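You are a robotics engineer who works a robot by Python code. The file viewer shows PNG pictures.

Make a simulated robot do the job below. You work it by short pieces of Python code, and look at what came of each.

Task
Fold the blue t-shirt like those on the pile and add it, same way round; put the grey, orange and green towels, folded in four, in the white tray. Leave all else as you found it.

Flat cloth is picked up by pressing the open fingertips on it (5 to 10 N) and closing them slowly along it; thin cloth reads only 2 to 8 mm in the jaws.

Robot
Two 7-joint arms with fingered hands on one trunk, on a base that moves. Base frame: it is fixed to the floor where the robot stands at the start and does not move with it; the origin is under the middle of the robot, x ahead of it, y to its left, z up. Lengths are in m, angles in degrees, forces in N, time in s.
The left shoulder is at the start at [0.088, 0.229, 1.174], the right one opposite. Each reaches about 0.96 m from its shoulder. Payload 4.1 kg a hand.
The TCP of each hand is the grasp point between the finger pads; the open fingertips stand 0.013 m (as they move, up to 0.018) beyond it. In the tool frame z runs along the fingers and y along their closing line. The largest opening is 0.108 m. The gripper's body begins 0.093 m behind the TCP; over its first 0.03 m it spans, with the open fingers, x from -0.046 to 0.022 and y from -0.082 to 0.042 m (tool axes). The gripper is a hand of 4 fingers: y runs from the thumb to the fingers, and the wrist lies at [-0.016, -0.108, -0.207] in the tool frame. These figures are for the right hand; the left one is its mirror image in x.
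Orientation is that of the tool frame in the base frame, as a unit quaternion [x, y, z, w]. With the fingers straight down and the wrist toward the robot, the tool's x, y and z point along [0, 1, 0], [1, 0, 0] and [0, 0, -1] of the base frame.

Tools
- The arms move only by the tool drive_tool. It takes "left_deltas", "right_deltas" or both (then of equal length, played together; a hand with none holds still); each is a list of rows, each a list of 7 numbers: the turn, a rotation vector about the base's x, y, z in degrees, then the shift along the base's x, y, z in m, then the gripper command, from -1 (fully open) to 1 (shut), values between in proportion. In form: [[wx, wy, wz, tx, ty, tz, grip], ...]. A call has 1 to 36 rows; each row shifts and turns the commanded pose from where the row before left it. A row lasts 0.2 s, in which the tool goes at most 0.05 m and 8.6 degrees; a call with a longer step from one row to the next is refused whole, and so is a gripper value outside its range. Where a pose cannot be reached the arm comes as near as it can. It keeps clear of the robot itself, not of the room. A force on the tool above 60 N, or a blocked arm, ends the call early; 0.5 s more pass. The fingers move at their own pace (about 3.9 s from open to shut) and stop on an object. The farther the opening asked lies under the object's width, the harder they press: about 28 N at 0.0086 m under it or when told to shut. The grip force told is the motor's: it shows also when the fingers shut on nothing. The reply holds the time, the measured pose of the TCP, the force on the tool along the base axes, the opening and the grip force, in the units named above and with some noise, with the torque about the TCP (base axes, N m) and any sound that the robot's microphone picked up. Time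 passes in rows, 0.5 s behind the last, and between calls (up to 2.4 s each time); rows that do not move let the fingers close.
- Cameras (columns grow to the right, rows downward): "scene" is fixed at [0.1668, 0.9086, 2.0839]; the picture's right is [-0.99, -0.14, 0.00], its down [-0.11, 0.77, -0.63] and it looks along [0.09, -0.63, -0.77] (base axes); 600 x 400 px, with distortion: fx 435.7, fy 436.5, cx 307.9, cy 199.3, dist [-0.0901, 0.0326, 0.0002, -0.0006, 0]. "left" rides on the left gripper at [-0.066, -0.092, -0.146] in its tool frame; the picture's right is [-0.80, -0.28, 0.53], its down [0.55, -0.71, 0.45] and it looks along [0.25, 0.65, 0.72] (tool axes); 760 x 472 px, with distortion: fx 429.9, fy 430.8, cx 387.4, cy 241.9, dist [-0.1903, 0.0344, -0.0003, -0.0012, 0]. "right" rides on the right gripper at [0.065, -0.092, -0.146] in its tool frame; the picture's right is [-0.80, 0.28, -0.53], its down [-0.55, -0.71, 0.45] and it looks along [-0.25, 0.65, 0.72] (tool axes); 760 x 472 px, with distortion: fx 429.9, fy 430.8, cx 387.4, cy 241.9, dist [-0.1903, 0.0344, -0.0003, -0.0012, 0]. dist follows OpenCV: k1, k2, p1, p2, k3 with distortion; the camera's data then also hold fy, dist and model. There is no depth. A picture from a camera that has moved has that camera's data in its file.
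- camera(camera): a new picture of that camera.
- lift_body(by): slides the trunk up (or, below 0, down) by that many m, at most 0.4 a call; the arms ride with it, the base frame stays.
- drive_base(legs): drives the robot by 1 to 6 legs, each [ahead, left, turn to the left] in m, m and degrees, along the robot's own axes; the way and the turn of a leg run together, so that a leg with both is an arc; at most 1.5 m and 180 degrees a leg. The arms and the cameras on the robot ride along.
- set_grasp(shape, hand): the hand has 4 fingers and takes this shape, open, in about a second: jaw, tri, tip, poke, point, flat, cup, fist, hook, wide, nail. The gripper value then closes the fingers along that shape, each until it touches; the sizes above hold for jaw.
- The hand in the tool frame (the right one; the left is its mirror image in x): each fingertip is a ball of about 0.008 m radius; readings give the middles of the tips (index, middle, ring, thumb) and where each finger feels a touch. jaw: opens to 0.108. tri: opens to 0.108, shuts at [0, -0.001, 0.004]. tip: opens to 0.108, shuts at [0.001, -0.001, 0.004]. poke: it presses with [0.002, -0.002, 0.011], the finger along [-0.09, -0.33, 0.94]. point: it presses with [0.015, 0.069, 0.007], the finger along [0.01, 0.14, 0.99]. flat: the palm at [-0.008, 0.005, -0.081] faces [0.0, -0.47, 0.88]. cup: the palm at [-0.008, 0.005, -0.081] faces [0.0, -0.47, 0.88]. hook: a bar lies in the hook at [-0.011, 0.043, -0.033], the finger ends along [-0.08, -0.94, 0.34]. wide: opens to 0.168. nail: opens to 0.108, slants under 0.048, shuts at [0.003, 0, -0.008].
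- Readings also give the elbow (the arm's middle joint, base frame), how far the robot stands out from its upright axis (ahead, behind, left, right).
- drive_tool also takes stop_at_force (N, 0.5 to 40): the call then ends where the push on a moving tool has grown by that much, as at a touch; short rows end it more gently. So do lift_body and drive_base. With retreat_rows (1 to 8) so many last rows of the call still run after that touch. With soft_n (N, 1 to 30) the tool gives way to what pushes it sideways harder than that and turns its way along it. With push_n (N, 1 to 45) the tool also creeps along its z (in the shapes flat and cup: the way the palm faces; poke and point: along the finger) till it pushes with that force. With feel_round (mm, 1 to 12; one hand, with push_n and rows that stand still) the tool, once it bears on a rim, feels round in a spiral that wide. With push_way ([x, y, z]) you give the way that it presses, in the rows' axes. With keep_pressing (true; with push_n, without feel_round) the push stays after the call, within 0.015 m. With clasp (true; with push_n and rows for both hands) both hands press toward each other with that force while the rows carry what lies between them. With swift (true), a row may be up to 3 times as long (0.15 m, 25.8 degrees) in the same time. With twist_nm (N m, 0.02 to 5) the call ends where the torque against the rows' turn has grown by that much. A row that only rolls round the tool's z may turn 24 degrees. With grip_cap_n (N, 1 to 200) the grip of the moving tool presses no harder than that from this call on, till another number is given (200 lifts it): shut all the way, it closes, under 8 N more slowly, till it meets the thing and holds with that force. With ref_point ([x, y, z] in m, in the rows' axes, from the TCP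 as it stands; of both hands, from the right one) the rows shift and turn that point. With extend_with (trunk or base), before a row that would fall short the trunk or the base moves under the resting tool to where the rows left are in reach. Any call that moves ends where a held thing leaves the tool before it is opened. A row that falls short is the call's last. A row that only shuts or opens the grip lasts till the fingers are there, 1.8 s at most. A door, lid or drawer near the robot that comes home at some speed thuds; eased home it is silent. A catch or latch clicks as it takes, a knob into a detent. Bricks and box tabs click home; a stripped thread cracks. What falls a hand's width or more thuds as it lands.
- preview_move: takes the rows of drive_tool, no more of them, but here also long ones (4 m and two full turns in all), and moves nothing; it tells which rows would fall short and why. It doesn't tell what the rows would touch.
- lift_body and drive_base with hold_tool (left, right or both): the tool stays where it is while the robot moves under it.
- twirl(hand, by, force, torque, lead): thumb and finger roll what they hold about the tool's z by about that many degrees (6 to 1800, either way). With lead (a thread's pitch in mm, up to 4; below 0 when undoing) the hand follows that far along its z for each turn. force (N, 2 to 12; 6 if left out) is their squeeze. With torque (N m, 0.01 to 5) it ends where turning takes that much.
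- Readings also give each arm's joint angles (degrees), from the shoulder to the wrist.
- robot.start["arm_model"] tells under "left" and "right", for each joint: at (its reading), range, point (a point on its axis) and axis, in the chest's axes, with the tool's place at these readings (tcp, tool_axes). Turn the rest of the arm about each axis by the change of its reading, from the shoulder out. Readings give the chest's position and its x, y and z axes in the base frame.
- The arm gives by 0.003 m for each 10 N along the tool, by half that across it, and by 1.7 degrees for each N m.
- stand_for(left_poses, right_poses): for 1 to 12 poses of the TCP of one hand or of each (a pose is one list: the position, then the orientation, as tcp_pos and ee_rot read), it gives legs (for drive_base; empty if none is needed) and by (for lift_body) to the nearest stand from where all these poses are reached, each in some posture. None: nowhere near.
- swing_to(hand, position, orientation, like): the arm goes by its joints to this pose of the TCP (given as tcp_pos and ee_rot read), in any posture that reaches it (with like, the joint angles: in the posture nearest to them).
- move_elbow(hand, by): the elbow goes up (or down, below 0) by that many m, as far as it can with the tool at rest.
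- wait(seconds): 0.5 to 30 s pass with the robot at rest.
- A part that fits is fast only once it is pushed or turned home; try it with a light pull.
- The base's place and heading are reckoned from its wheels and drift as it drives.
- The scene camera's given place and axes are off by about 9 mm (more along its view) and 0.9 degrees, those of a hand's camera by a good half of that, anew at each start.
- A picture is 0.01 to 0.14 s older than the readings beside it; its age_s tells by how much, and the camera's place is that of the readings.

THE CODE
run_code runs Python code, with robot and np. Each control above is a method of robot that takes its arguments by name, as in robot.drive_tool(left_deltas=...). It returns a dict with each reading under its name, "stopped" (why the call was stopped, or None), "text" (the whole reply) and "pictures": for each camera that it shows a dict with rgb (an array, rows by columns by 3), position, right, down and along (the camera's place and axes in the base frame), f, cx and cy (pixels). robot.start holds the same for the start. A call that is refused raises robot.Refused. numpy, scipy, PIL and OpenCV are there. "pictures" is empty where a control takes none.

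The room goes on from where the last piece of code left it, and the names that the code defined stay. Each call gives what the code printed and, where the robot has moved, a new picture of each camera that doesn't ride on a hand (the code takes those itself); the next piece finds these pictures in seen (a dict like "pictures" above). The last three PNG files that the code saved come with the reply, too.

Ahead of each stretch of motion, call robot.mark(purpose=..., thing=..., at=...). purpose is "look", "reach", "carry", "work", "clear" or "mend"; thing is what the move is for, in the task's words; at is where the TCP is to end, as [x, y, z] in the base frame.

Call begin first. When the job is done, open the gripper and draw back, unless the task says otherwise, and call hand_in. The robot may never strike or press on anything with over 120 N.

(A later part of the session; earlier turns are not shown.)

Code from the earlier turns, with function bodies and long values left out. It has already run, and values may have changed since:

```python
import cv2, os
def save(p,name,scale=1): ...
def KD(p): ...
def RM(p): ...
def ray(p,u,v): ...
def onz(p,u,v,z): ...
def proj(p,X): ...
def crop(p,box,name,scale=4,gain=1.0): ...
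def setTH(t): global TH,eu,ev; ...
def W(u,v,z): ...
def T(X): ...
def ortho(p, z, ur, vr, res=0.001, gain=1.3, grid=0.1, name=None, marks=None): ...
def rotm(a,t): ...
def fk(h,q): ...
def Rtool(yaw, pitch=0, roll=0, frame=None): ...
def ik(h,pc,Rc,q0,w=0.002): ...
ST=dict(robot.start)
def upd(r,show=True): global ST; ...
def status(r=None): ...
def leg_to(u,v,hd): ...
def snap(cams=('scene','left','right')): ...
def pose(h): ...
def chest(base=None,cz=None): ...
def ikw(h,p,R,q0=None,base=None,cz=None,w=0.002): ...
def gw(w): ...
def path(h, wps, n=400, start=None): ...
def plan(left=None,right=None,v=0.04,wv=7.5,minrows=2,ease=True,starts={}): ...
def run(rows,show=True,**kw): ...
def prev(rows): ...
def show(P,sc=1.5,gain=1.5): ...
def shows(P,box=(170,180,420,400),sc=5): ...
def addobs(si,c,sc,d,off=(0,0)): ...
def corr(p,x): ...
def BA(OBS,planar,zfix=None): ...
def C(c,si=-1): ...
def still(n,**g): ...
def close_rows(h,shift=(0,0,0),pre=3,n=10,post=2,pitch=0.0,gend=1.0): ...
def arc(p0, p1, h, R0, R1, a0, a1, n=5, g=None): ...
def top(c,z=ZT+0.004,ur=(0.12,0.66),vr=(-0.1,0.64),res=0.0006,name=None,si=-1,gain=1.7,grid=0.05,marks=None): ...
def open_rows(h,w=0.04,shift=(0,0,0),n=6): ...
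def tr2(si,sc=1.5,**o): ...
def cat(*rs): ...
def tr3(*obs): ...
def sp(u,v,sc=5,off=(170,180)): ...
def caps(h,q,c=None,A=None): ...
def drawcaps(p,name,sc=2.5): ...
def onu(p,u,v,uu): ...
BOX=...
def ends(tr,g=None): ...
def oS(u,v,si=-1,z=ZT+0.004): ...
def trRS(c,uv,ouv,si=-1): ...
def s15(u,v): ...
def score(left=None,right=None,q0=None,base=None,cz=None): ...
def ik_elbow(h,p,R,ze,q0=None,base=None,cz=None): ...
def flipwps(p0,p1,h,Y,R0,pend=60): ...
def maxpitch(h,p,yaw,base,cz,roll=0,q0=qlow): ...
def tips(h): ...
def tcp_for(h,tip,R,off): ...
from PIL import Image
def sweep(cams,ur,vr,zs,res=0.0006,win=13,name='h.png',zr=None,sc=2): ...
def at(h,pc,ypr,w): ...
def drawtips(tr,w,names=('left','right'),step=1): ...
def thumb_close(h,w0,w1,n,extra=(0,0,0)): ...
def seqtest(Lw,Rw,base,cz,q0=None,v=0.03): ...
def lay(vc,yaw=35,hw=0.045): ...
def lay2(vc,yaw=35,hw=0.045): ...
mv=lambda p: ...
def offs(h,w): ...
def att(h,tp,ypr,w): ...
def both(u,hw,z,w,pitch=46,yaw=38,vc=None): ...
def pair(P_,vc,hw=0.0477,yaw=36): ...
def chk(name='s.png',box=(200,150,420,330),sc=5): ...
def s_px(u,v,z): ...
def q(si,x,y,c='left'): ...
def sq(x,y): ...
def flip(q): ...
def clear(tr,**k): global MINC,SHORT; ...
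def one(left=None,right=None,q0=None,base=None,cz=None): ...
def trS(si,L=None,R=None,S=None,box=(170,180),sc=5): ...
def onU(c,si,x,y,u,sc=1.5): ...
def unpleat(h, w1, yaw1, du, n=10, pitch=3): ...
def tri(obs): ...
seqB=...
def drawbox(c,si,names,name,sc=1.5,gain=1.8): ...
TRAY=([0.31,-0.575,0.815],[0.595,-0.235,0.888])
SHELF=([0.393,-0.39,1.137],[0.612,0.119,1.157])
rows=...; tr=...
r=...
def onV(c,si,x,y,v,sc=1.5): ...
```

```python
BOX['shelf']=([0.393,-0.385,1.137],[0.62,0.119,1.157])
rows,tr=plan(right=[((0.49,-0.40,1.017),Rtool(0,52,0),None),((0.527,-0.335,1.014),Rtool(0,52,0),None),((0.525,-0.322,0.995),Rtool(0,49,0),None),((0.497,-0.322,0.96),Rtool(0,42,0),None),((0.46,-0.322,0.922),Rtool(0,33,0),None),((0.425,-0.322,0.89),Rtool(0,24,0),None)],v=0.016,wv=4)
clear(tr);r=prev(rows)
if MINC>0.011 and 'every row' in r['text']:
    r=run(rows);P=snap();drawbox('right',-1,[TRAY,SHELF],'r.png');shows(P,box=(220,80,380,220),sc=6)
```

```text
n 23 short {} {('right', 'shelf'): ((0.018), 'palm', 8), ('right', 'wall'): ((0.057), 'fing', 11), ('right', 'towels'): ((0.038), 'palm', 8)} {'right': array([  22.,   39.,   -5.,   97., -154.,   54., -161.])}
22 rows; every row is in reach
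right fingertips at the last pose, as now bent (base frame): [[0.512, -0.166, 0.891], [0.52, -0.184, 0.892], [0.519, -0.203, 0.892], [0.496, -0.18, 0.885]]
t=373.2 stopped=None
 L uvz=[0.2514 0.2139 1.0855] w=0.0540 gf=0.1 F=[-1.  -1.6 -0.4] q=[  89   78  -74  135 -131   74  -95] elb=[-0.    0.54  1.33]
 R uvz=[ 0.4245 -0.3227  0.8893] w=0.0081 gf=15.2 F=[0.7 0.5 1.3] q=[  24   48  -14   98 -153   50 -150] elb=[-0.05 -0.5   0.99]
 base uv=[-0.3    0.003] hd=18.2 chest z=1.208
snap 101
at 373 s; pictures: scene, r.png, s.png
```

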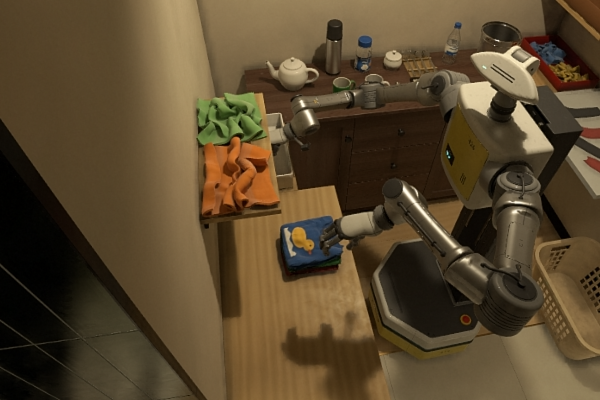

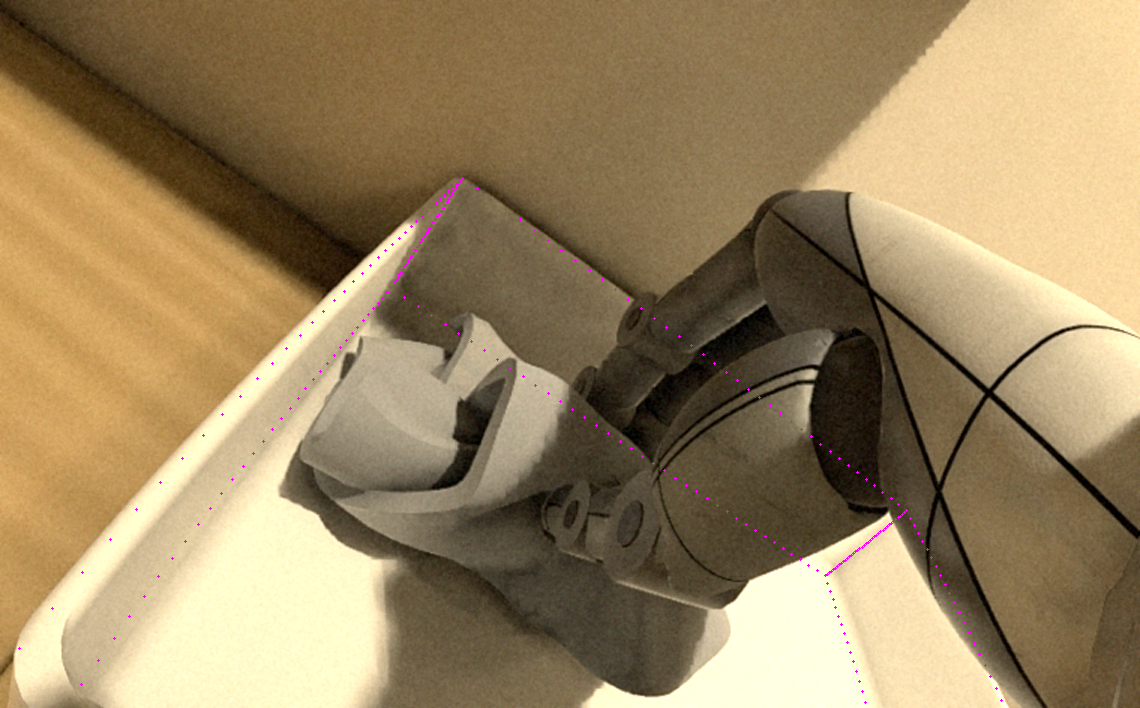

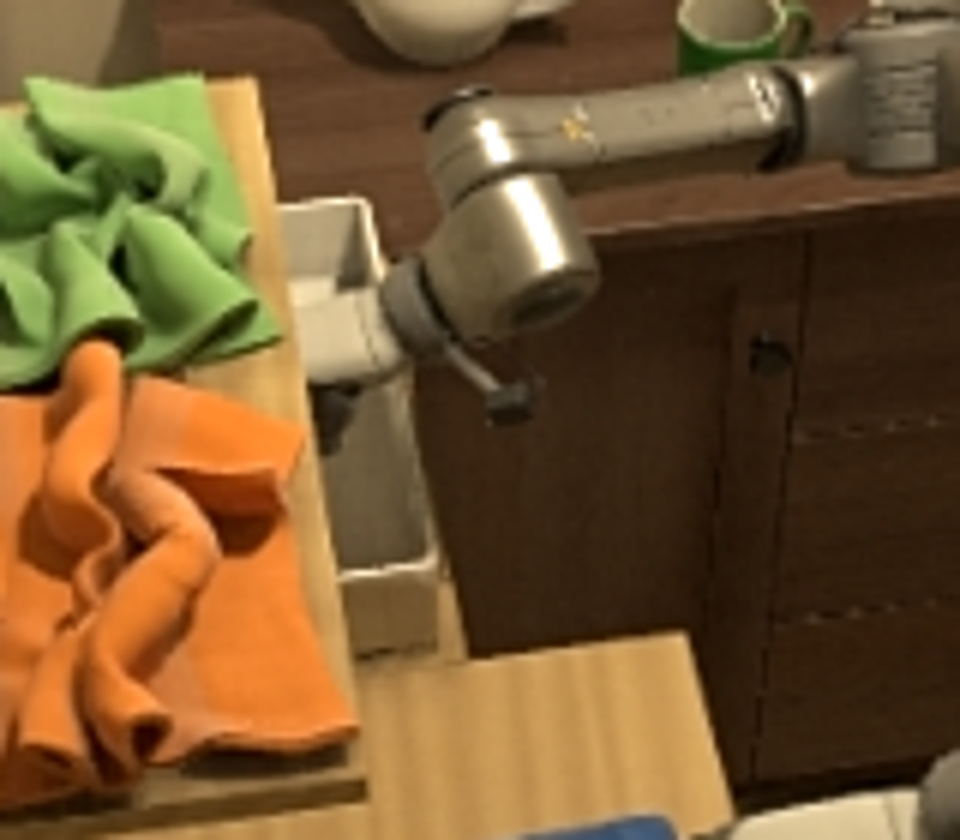

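```python
rows,tr=plan(right=[((0.40,-0.322,0.872),Rtool(0,17,0),None),((0.378,-0.322,0.86),Rtool(0,9,0),None)],v=0.012,wv=4)
clear(tr);r=prev(rows)
if MINC>0.011 and 'every row' in r['text']:
    r=run(rows);P=snap();drawbox('right',-1,[TRAY],'r.png');shows(P,box=(220,80,380,220),sc=6)
```

```text
n 8 short {} {('right', 'trayL'): ((0.059), 'fing', 6), ('right', 'trayF'): ((0.041), 'palm', 7)} {'right': array([  26.,   50.,  -17.,   97., -144.,   63., -153.])}
7 rows; every row is in reach
right fingertips at the last pose, as now bent (base frame): [[0.466, -0.181, 0.858], [0.474, -0.198, 0.858], [0.474, -0.217, 0.86], [0.45, -0.194, 0.857]]
t=375.1 stopped=None
 L uvz=[0.2514 0.2138 1.0855] w=0.0540 gf=0.0 F=[-1.  -0.9 -1.4] q=[  89   79  -74  135 -130   74  -95] elb=[-0.    0.54  1.33]
 R uvz=[ 0.3777 -0.3214  0.8601] w=0.0074 gf=15.4 F=[2.8 1.1 0. ] q=[  27   53  -21   97 -142   62 -149] elb=[-0.04 -0.52  1.02]
 base uv=[-0.3    0.003] hd=18.2 chest z=1.208
snap 102
at 375 s; pictures: scene, r.png, s.png
```

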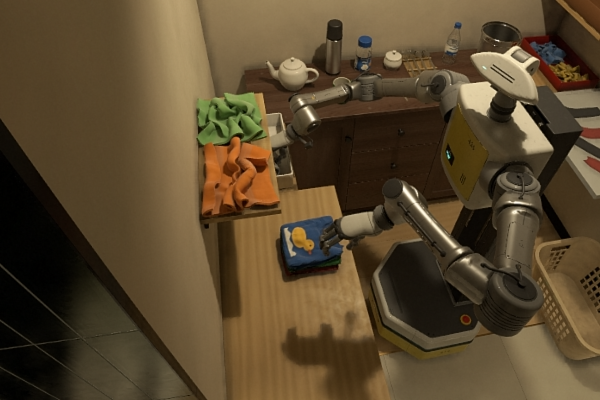

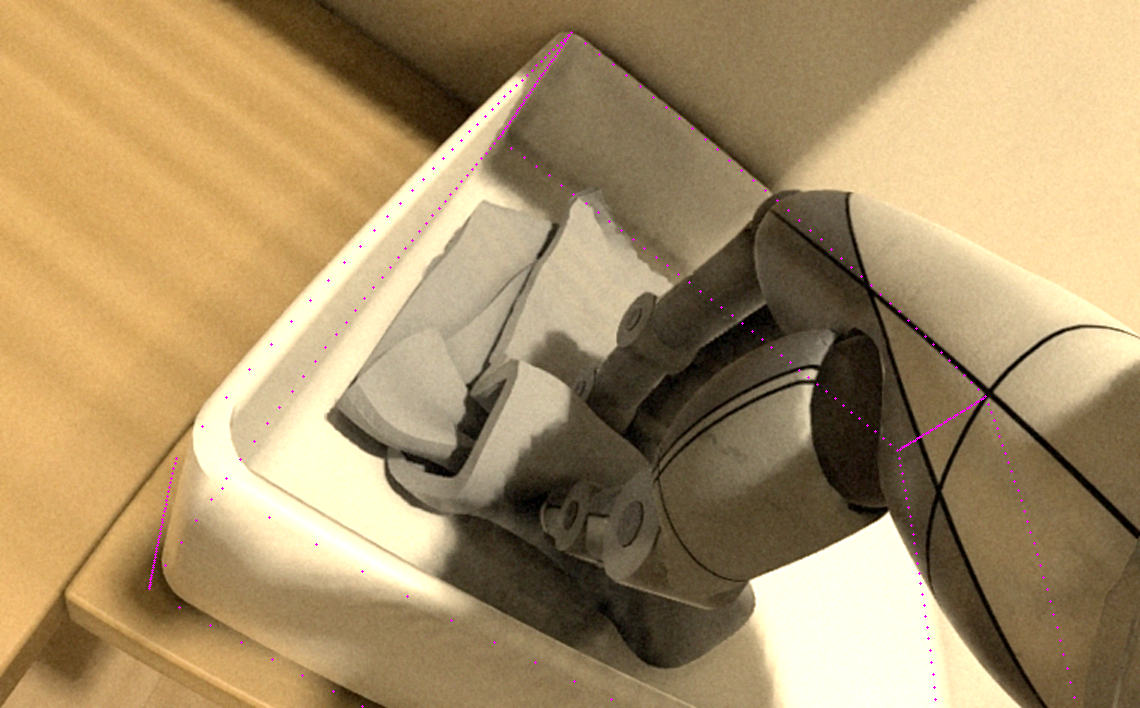

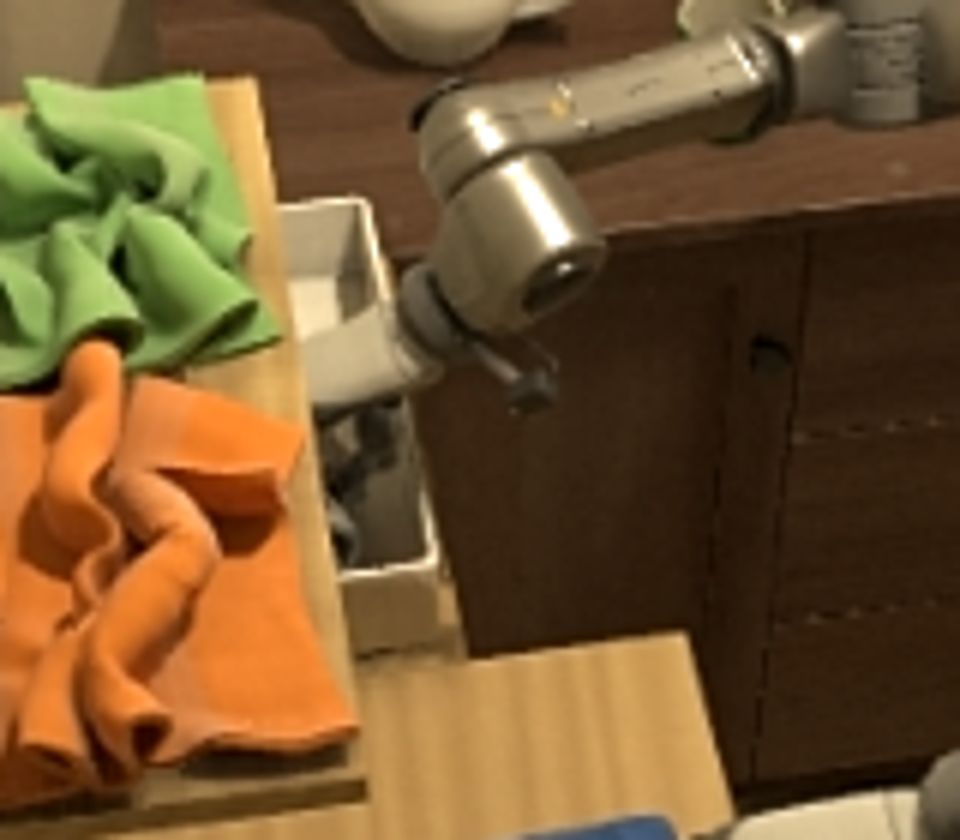

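```python
top('right',z=0.832,ur=(0.28,0.64),vr=(-0.6,-0.2),res=0.0004,gain=1.6)
crop(P['right'],(190,90,540,460),'r.png',3,1.8)
```

```text
at 375 s; pictures: top_right.png, r.png
```

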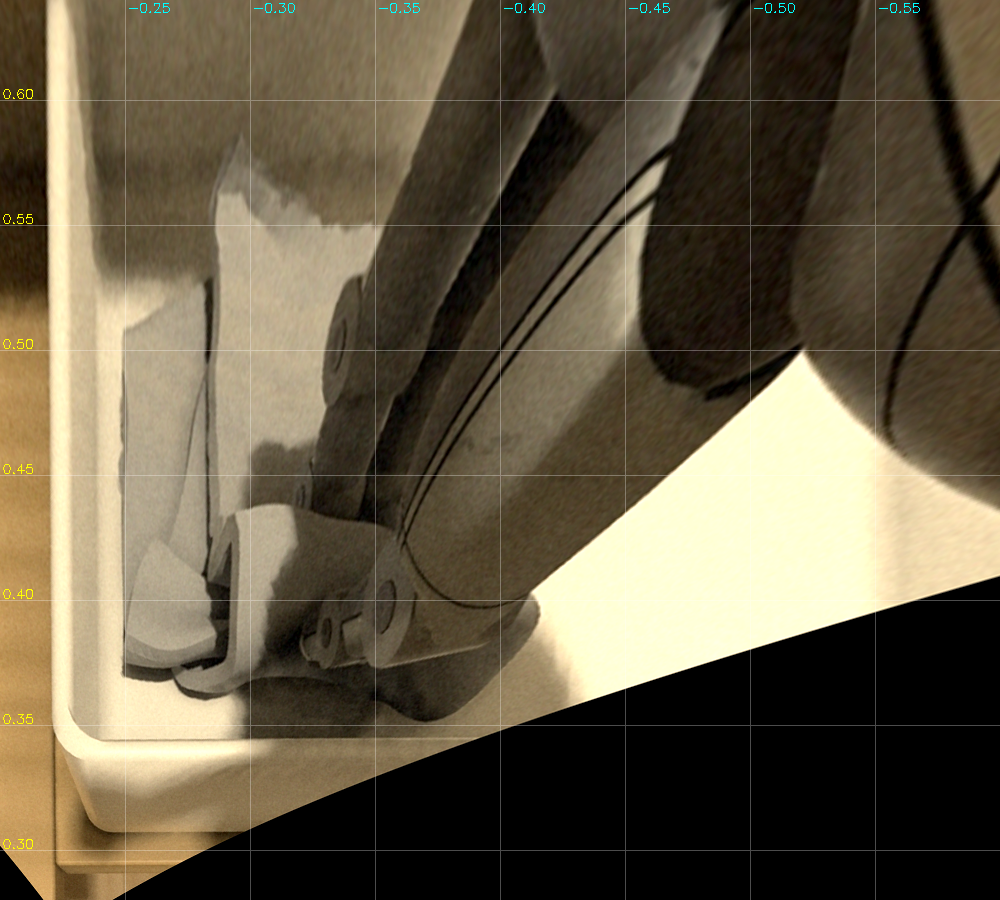

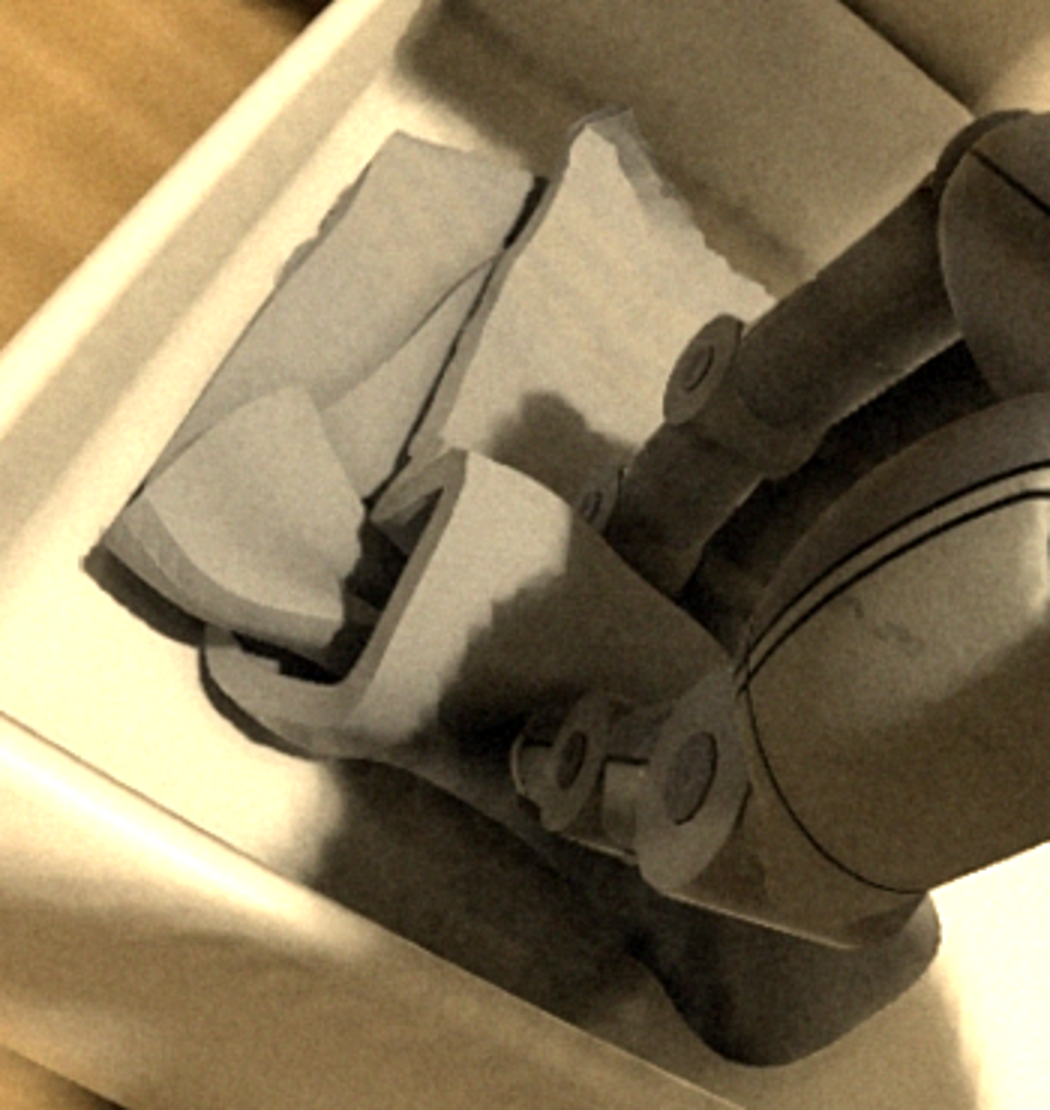

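```python
robot.mark(purpose='clear',thing='grey towel',at=list(W(0.37,-0.322,0.935)))
r0,tr0=plan(right=[((0.376,-0.322,0.858),Rtool(0,7,0),gw(0.036))],minrows=6,ease=False)
for x in r0['right_deltas']: x[6]=gw(0.036)
r1,tr=plan(right=[((0.374,-0.322,0.895),Rtool(0,10,0),gw(0.04)),((0.368,-0.322,0.935),Rtool(0,18,0),gw(0.045))],v=0.02,wv=5,starts=ends(tr0,gw(0.036)))
rows=cat(r0,r1);clear(tr);r=prev(rows)
if MINC>0.012 and 'every row' in r['text']:
    r=run(rows);P=snap();show(P,1.5,1.7);top('right',z=0.836,ur=(0.28,0.64),vr=(-0.6,-0.2),res=0.0004,gain=1.6)
```

```text
n 7 short {} {('right', 'trayL'): ((0.059), 'fing', 0), ('right', 'trayF'): ((0.04), 'palm', 0)} {'right': array([  26.,   57.,  -15.,  108., -145.,   63., -145.])}
12 rows; every row is in reach
right fingertips at the last pose, as now bent (base frame): [[0.457, -0.185, 0.935], [0.464, -0.201, 0.935], [0.464, -0.22, 0.937], [0.442, -0.197, 0.93]]
t=378.1 stopped=None
 L uvz=[0.2514 0.2139 1.0855] w=0.0540 gf=0.2 F=[-1.5 -0.6 -1.7] q=[  89   79  -74  135 -130   74  -95] elb=[-0.    0.54  1.33]
 R uvz=[ 0.3684 -0.3224  0.935 ] w=0.0448 gf=0.0 F=[-0.2 -0.1 -3.1] q=[  25   57  -15  108 -145   63 -144] elb=[-0.06 -0.54  1.04]
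 base uv=[-0.3    0.003] hd=18.2 chest z=1.207
snap 103
at 378 s; pictures: scene, l.png, r.png, top_right.png
```

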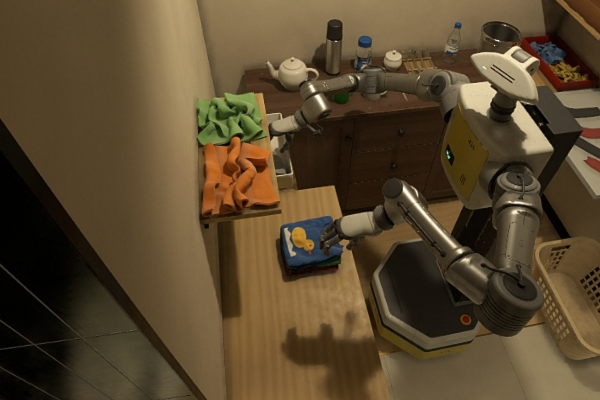

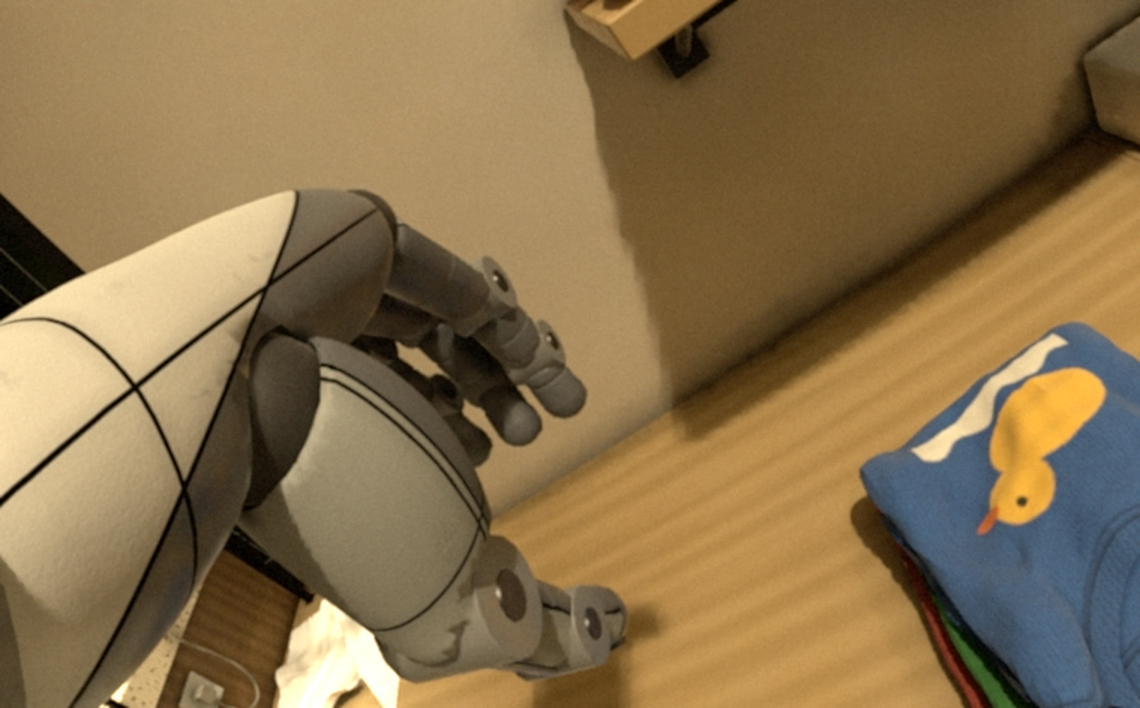

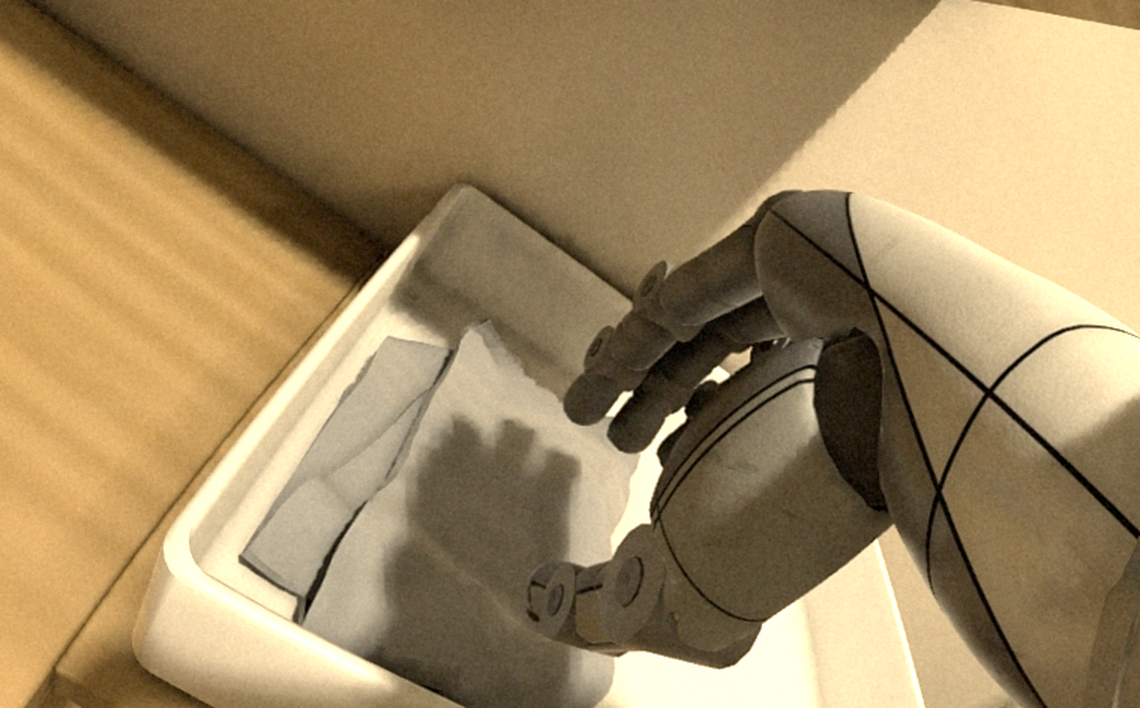

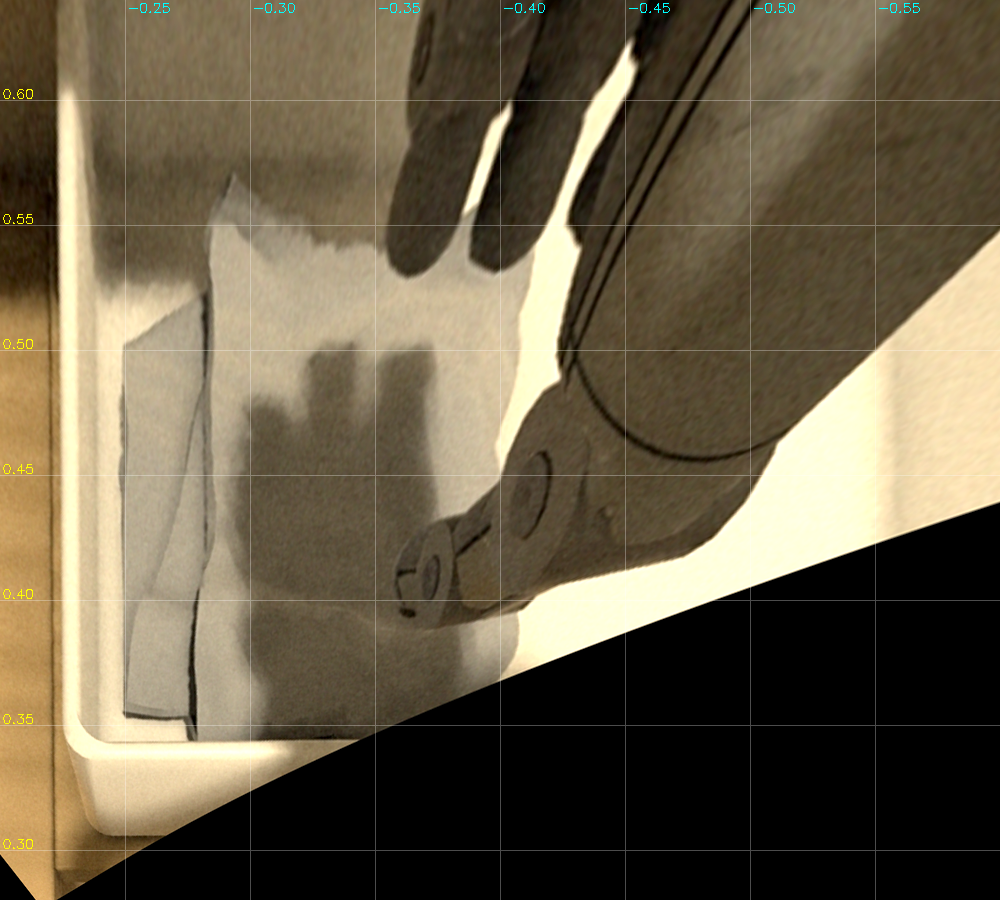

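```python
print(ST['trunk travel left (down, up)'])
top('scene',z=1.168,ur=(0.34,0.66),vr=(-0.44,0.16),res=0.0005,gain=1.4)
crop(C('right',99),(170,0,540,200),'r.png',3.2,1.7)
BOX['towels']=([0.44,-0.385,1.157],[0.62,0.11,1.21])
for cz in(1.3,1.38,1.45):
  for pit in(25,35,45):
    print(cz,pit,end=' ');one(left=((0.385,0.08,1.16),(-15,pit,0)),right=((0.385,-0.11,1.16),(15,pit,0)),cz=cz)
  print(cz,'up',end=' ');one(left=((0.33,0.08,1.42),(-15,35,0)),right=((0.33,-0.11,1.42),(15,35,0)),cz=cz)
```

```text
[-0.715, 0.225]
1.3 25 n 1 short {} {('left', 'shelf'): ((0.013), 'fing', 0), ('left', 'brk1'): ((0.036), 'fing', 0), ('left', 'towels'): ((0.047), 'palm', 0), ('right', 'shelf'): ((0.013), 'fing', 0), ('right', 'towels'): ((0.047), 'palm', 0)} {'left': array([  88.,   57.,  -77.,  110., -141.,   57., -103.]), 'right': array([  49.,   43.,  -24.,  112., -147.,   76., -144.])}
1.3 35 n 1 short {} {('left', 'shelf'): ((0.015), 'fing', 0), ('left', 'brk1'): ((0.041), 'fing', 0), ('left', 'towels'): ((0.058), 'palm', 0), ('right', 'shelf'): ((0.015), 'fing', 0), ('right', 'towels'): ((0.058), 'palm', 0)} {'left': array([  83.,   57.,  -76.,  117., -158.,   61.,  -94.]), 'right': array([  42.,   41.,  -21.,  117., -156.,   69., -143.])}
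1.3 45 n 1 short {'left': ((0.003), (2.5), 0)} {('left', 'shelf'): ((0.016), 'fing', 0), ('left', 'brk1'): ((0.045), 'fing', 0), ('right', 'shelf'): ((0.016), 'fing', 0)} {'left': array([  30.,   16.,   -5.,  118., -163.,   61., -171.]), 'right': array([  28.,   18.,   -2.,  120., -163.,   62., -171.])}
1.3 up n 1 short {} {} {'left': array([ 107.,   67.,  -65.,  112., -121.,   65., -114.]), 'right': array([  76.,   53.,  -20.,  114., -130.,   89., -137.])}
1.38 25 n 1 short {} {('left', 'shelf'): ((0.013), 'fing', 0), ('left', 'brk1'): ((0.036), 'fing', 0), ('left', 'towels'): ((0.047), 'palm', 0), ('right', 'shelf'): ((0.013), 'fing', 0), ('right', 'towels'): ((0.047), 'palm', 0)} {'left': array([  80.,   53.,  -79.,  110., -153.,   57.,  -98.]), 'right': array([  42.,   42.,  -29.,  111., -153.,   67., -142.])}
1.38 35 n 1 short {'left': ((0.002), (2.0), 0)} {('left', 'shelf'): ((0.016), 'fing', 0), ('left', 'brk1'): ((0.041), 'fing', 0), ('left', 'towels'): ((0.056), 'palm', 0), ('right', 'shelf'): ((0.015), 'fing', 0), ('right', 'towels'): ((0.058), 'palm', 0)} {'left': array([  36.,   33.,  -24.,  113., -163.,   62., -147.]), 'right': array([  32.,   36.,  -21.,  115., -163.,   61., -147.])}
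1.38 45 n 1 short {'left': ((0.004), (3.6), 0)} {('left', 'shelf'): ((0.016), 'fing', 0), ('left', 'brk1'): ((0.045), 'fing', 0), ('right', 'shelf'): ((0.016), 'fing', 0)} {'left': array([  22.,   17.,   -9.,  113., -163.,   48., -171.]), 'right': array([  20.,   19.,   -6.,  115., -163.,   48., -171.])}
1.38 up n 1 short {} {} {'left': array([ 101.,   66.,  -68.,  119., -131.,   65., -105.]), 'right': array([  63.,   48.,  -16.,  121., -139.,   89., -138.])}
1.45 25 n 1 short {} {('left', 'shelf'): ((0.013), 'fing', 0), ('left', 'brk1'): ((0.036), 'fing', 0), ('left', 'towels'): ((0.047), 'palm', 0), ('right', 'shelf'): ((0.013), 'fing', 0), ('right', 'towels'): ((0.047), 'palm', 0)} {'left': array([  74.,   50.,  -81.,  108., -162.,   56.,  -94.]), 'right': array([  36.,   40.,  -31.,  108., -159.,   60., -142.])}
1.45 35 n 1 short {'left': ((0.003), (3.1), 0)} {('left', 'shelf'): ((0.015), 'fing', 0), ('left', 'brk1'): ((0.04), 'fing', 0), ('left', 'towels'): ((0.055), 'palm', 0), ('right', 'shelf'): ((0.015), 'fing', 0), ('right', 'towels'): ((0.057), 'palm', 0)} {'left': array([  22.,   17.,  -11.,  107., -163.,   52., -171.]), 'right': array([  20.,   20.,   -9.,  109., -163.,   52., -171.])}
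1.45 45 n 1 short {'left': ((0.005), (4.5), 0), 'right': ((0.002), (2.3), 0)} {('left', 'shelf'): ((0.016), 'fing', 0), ('left', 'brk1'): ((0.044), 'fing', 0), ('right', 'shelf'): ((0.016), 'fing', 0)} {'left': array([  18.,   18.,  -13.,  106., -163.,   36., -171.]), 'right': array([  15.,   21.,  -10.,  108., -163.,   36., -171.])}
1.45 up n 1 short {} {} {'left': array([  95.,   64.,  -71.,  124., -142.,   66.,  -98.]), 'right': array([  54.,   47.,  -18.,  125., -145.,   84., -137.])}
at 378 s; pictures: top_scene.png, r.png
```

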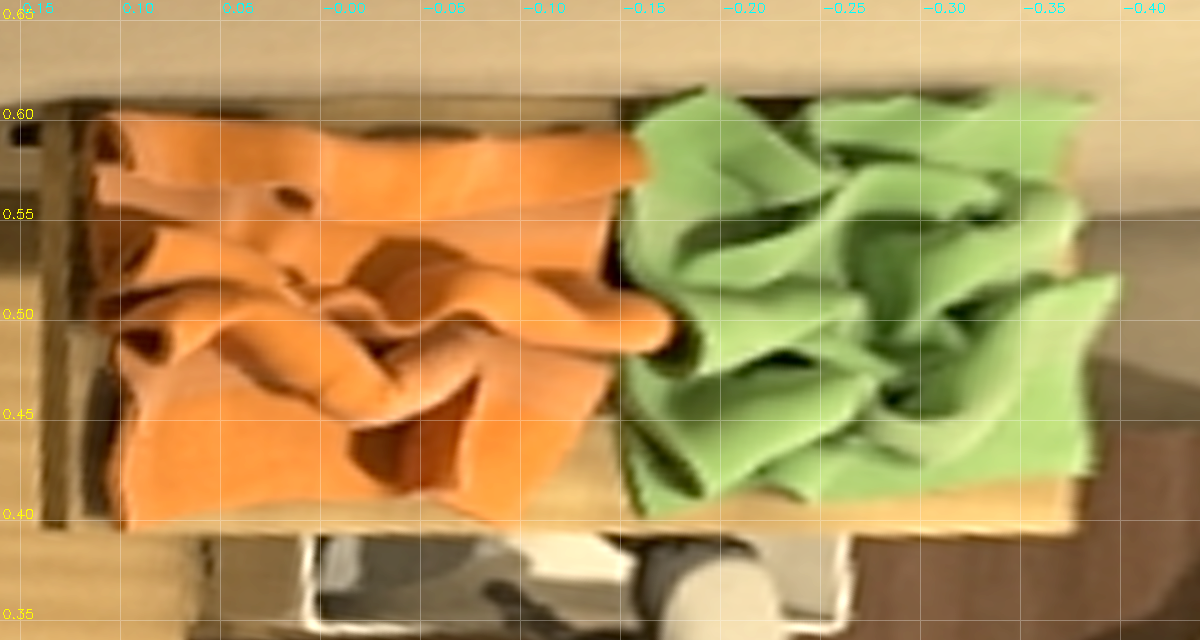

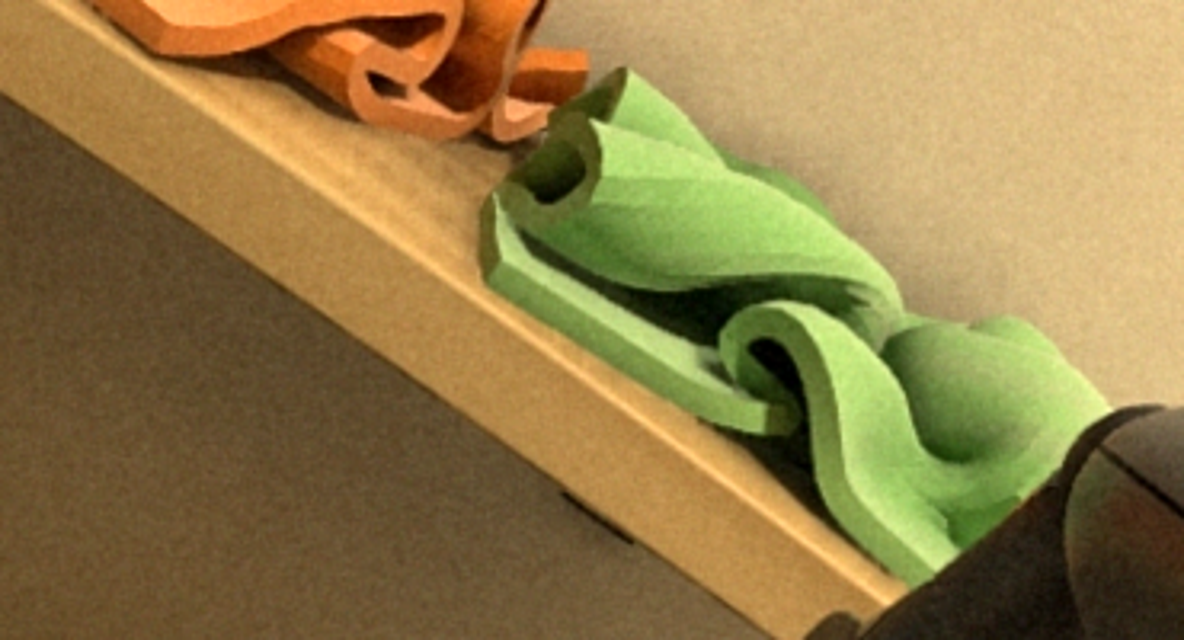

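```python
for pit in(30,40):
    print(pit,end=' ');one(left=((0.385,0.075,1.16),(-10,pit,0)),right=((0.385,-0.11,1.16),(5,pit,0)))
    print('up',end=' ');one(left=((0.23,0.09,1.42),(-10,pit,0)),right=((0.23,-0.115,1.42),(10,pit,0)))
robot.mark(purpose='reach',thing='orange towel',at=list(W(0.355,-0.115,1.225)))
g=gw(0.055)
rows,tr=plan(right=[((0.305,-0.28,0.99),Rtool(0,25,0),g),((0.29,-0.19,1.11),Rtool(0,30,0),g),((0.305,-0.135,1.205),Rtool(0,33,0),g),((0.35,-0.115,1.228),Rtool(0,35,0),g)],
             left=[((0.255,0.20,1.11),Rtool(-2,22,0),g),((0.27,0.16,1.17),Rtool(-5,28,0),g),((0.305,0.115,1.215),Rtool(-8,33,0),g),((0.35,0.09,1.228),Rtool(-10,35,0),g)],v=0.035,wv=6)
clear(tr);r=prev(rows)
if MINC>0.015 and 'every row' in r['text'] and not SHORT:
    r=run(rows);P=snap();show(P,1.5,1.4);top('scene',z=1.168,ur=(0.3,0.66),vr=(-0.44,0.16),res=0.0005,gain=1.4)
```

```text
30 n 1 short {} {('left', 'shelf'): ((0.014), 'fing', 0), ('left', 'brk1'): ((0.039), 'fing', 0), ('left', 'towels'): ((0.054), 'palm', 0), ('right', 'shelf'): ((0.014), 'fing', 0), ('right', 'towels'): ((0.056), 'palm', 0), 'arms': ((0.05), 'cam', 'cam', 0)} {'left': array([  95.,   58.,  -73.,  111., -138.,   66., -102.]), 'right': array([  60.,   43.,  -24.,  115., -152.,   90., -134.])}
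up n 1 short {} {} {'left': array([ 119.,   68.,  -58.,  110., -104.,   83., -117.]), 'right': array([ 101.,   63.,  -32.,  112., -112.,   99., -125.])}
40 n 1 short {} {('left', 'shelf'): ((0.015), 'fing', 0), ('left', 'brk1'): ((0.044), 'fing', 0), ('right', 'shelf'): ((0.015), 'fing', 0), 'arms': ((0.053), 'cam', 'cam', 0)} {'left': array([  92.,   58.,  -73.,  118., -153.,   69.,  -93.]), 'right': array([  53.,   41.,  -21.,  121., -163.,   85., -135.])}
up n 1 short {} {} {'left': array([ 119.,   70.,  -59.,  119., -113.,   81., -109.]), 'right': array([  93.,   59.,  -21.,  120., -123.,  102., -125.])}
n 15 short {} {'arms': ((0.057), 'cam', 'cam', 14)} {'left': array([  99.,   64.,  -69.,  118., -136.,   69., -101.]), 'right': array([  65.,   41.,  -19.,  122., -156.,  103., -134.])}
14 rows; every row is in reach
left fingertips at the last pose, as now bent (base frame): [[0.338, 0.188, 1.245], [0.335, 0.207, 1.245], [0.331, 0.224, 1.247], [0.279, 0.192, 1.205]]
right fingertips at the last pose, as now bent (base frame): [[0.391, 0.012, 1.242], [0.397, -0.005, 1.242], [0.401, -0.022, 1.246], [0.347, -0.014, 1.208]]
t=381.4 stopped=None
 L uvz=[0.3496 0.0904 1.2278] w=0.0542 gf=0.0 F=[-2.6 -1.4 -2.1] q=[  99   64  -69  119 -136   71 -101] elb=[0.07 0.46 1.36]
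 R uvz=[ 0.3503 -0.1149  1.2286] w=0.0544 gf=0.0 F=[ 0.2 -0.2 -2. ] q=[  75   53  -35  122 -146   96 -118] elb=[ 0.11 -0.45  1.23]
 base uv=[-0.3    0.003] hd=18.2 chest z=1.210
snap 104
at 381 s; pictures: scene, l.png, r.png, top_scene.png
```

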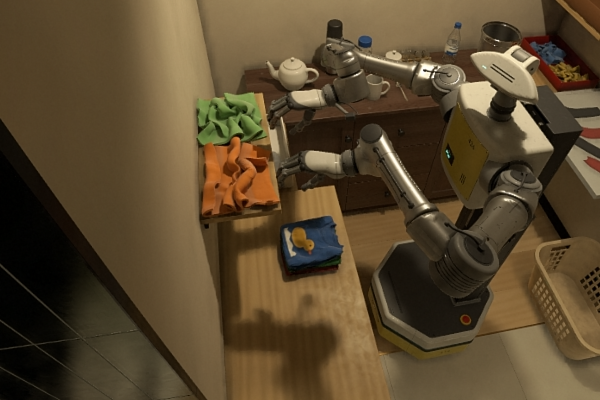

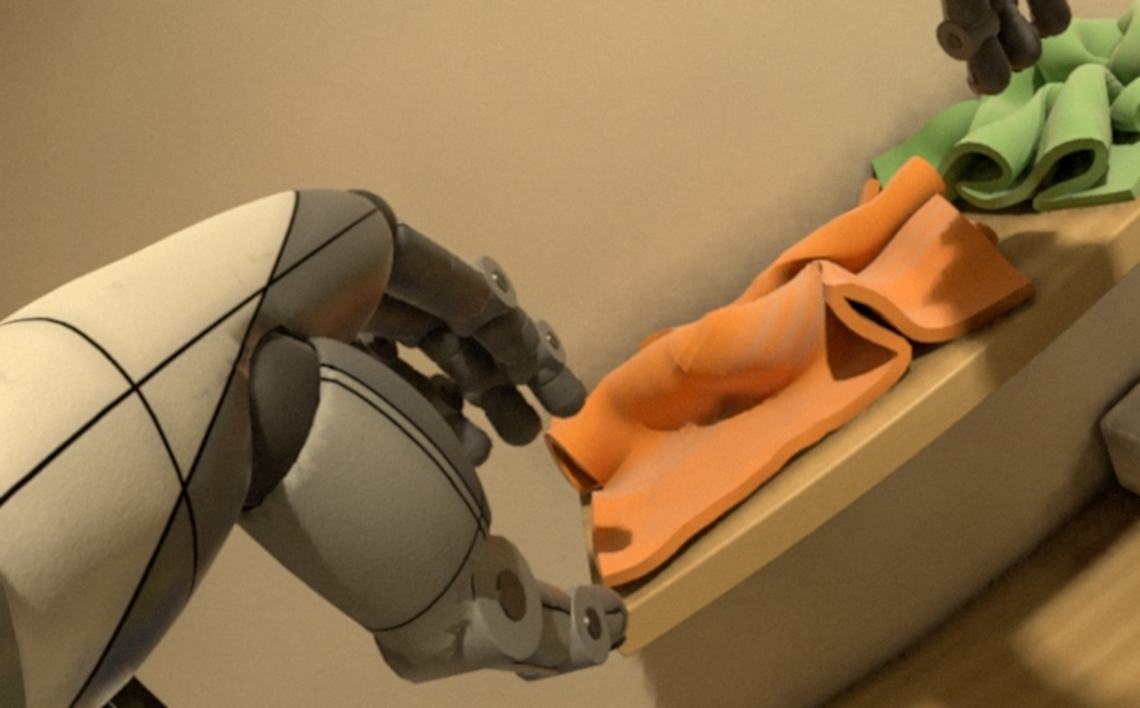

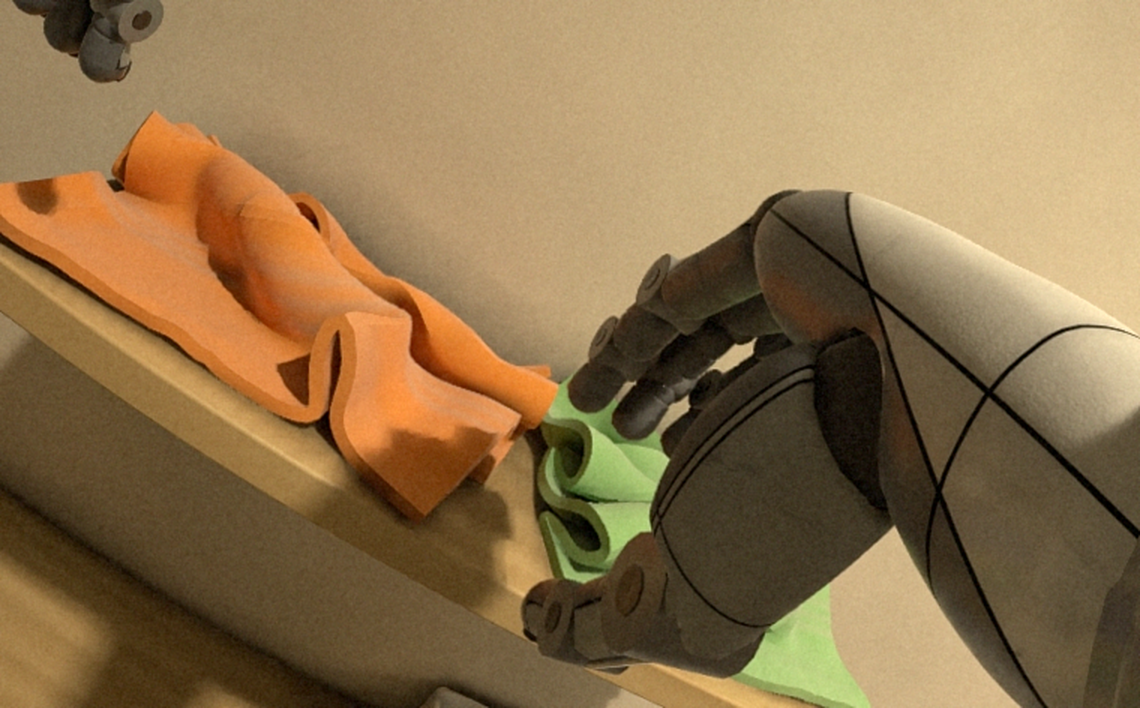

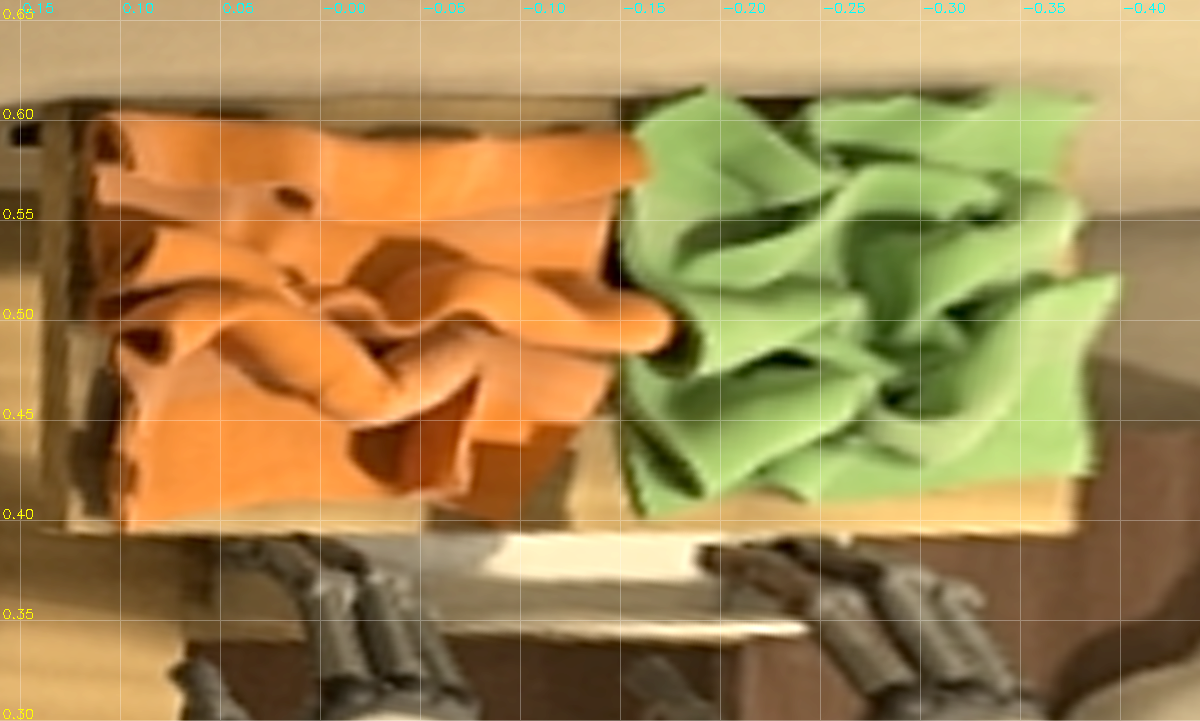

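```python
def t2(L=None,R=None,S=None,si=-1,sc=1.5):
    obs=[(c,si,(p[0]+.5)/sc-.5,(p[1]+.5)/sc-.5) for c,p in(('left',L),('right',R)) if p]
    if S: obs.append(('scene',si,S[0],S[1]))
    return tri(obs)
print('Rcorner',t2((1032,282),(424,514)))
print('pleat top',t2((838,285),(345,315)))
print('Redge up',t2((940,195),(521,415)))
print('pleat foot R',t2((925,338),(338,445)))
print('pleat foot L',t2((905,365),(308,418)))
print('Ledge far',t2((593,493),(100,173)))
for z in(1.163,1.168,1.173): print('Lcorner',T(onz(C('left',-1),608/1.5,580/1.5,z)).round(3))
print('shelf edge',[T(onz(C('left',-1),x/1.5,y/1.5,1.157)).round(3) for x,y in((630,600),(800,470),(1000,325))],[T(onz(C('right',-1),x/1.5,y/1.5,1.157)).round(3) for x,y in((20,270),(280,462),(500,595))])
top('left',z=1.166,ur=(0.34,0.56),vr=(-0.22,0.16),res=0.0004,gain=1.3);top('right',z=1.166,ur=(0.34,0.56),vr=(-0.22,0.16),res=0.0004,gain=1.3)
```

```text
Rcorner (array([ 0.395, -0.09 ,  1.165]), [0.0, 0.0])
pleat top (array([ 0.415, -0.026,  1.206]), [0.0001, 0.0001])
Redge up (array([ 0.471, -0.113,  1.19 ]), [0.0004, 0.0004])
pleat foot R (array([ 0.42 , -0.05 ,  1.158]), [0.0027, 0.0027])
pleat foot L (array([ 0.418, -0.035,  1.159]), [0.0005, 0.0005])
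Ledge far (array([0.465, 0.109, 1.175]), [0.0004, 0.0004])
Lcorner [0.41  0.116 1.163]
Lcorner [0.401 0.113 1.168]
Lcorner [0.392 0.11  1.173]
shelf edge [array([0.398, 0.111, 1.157]), array([0.404, 0.027, 1.157]), array([ 0.398, -0.07 ,  1.157])] [array([0.393, 0.082, 1.157]), array([ 0.387, -0.036,  1.157]), array([ 0.385, -0.13 ,  1.157])]
at 381 s; pictures: top_left.png, top_right.png
```

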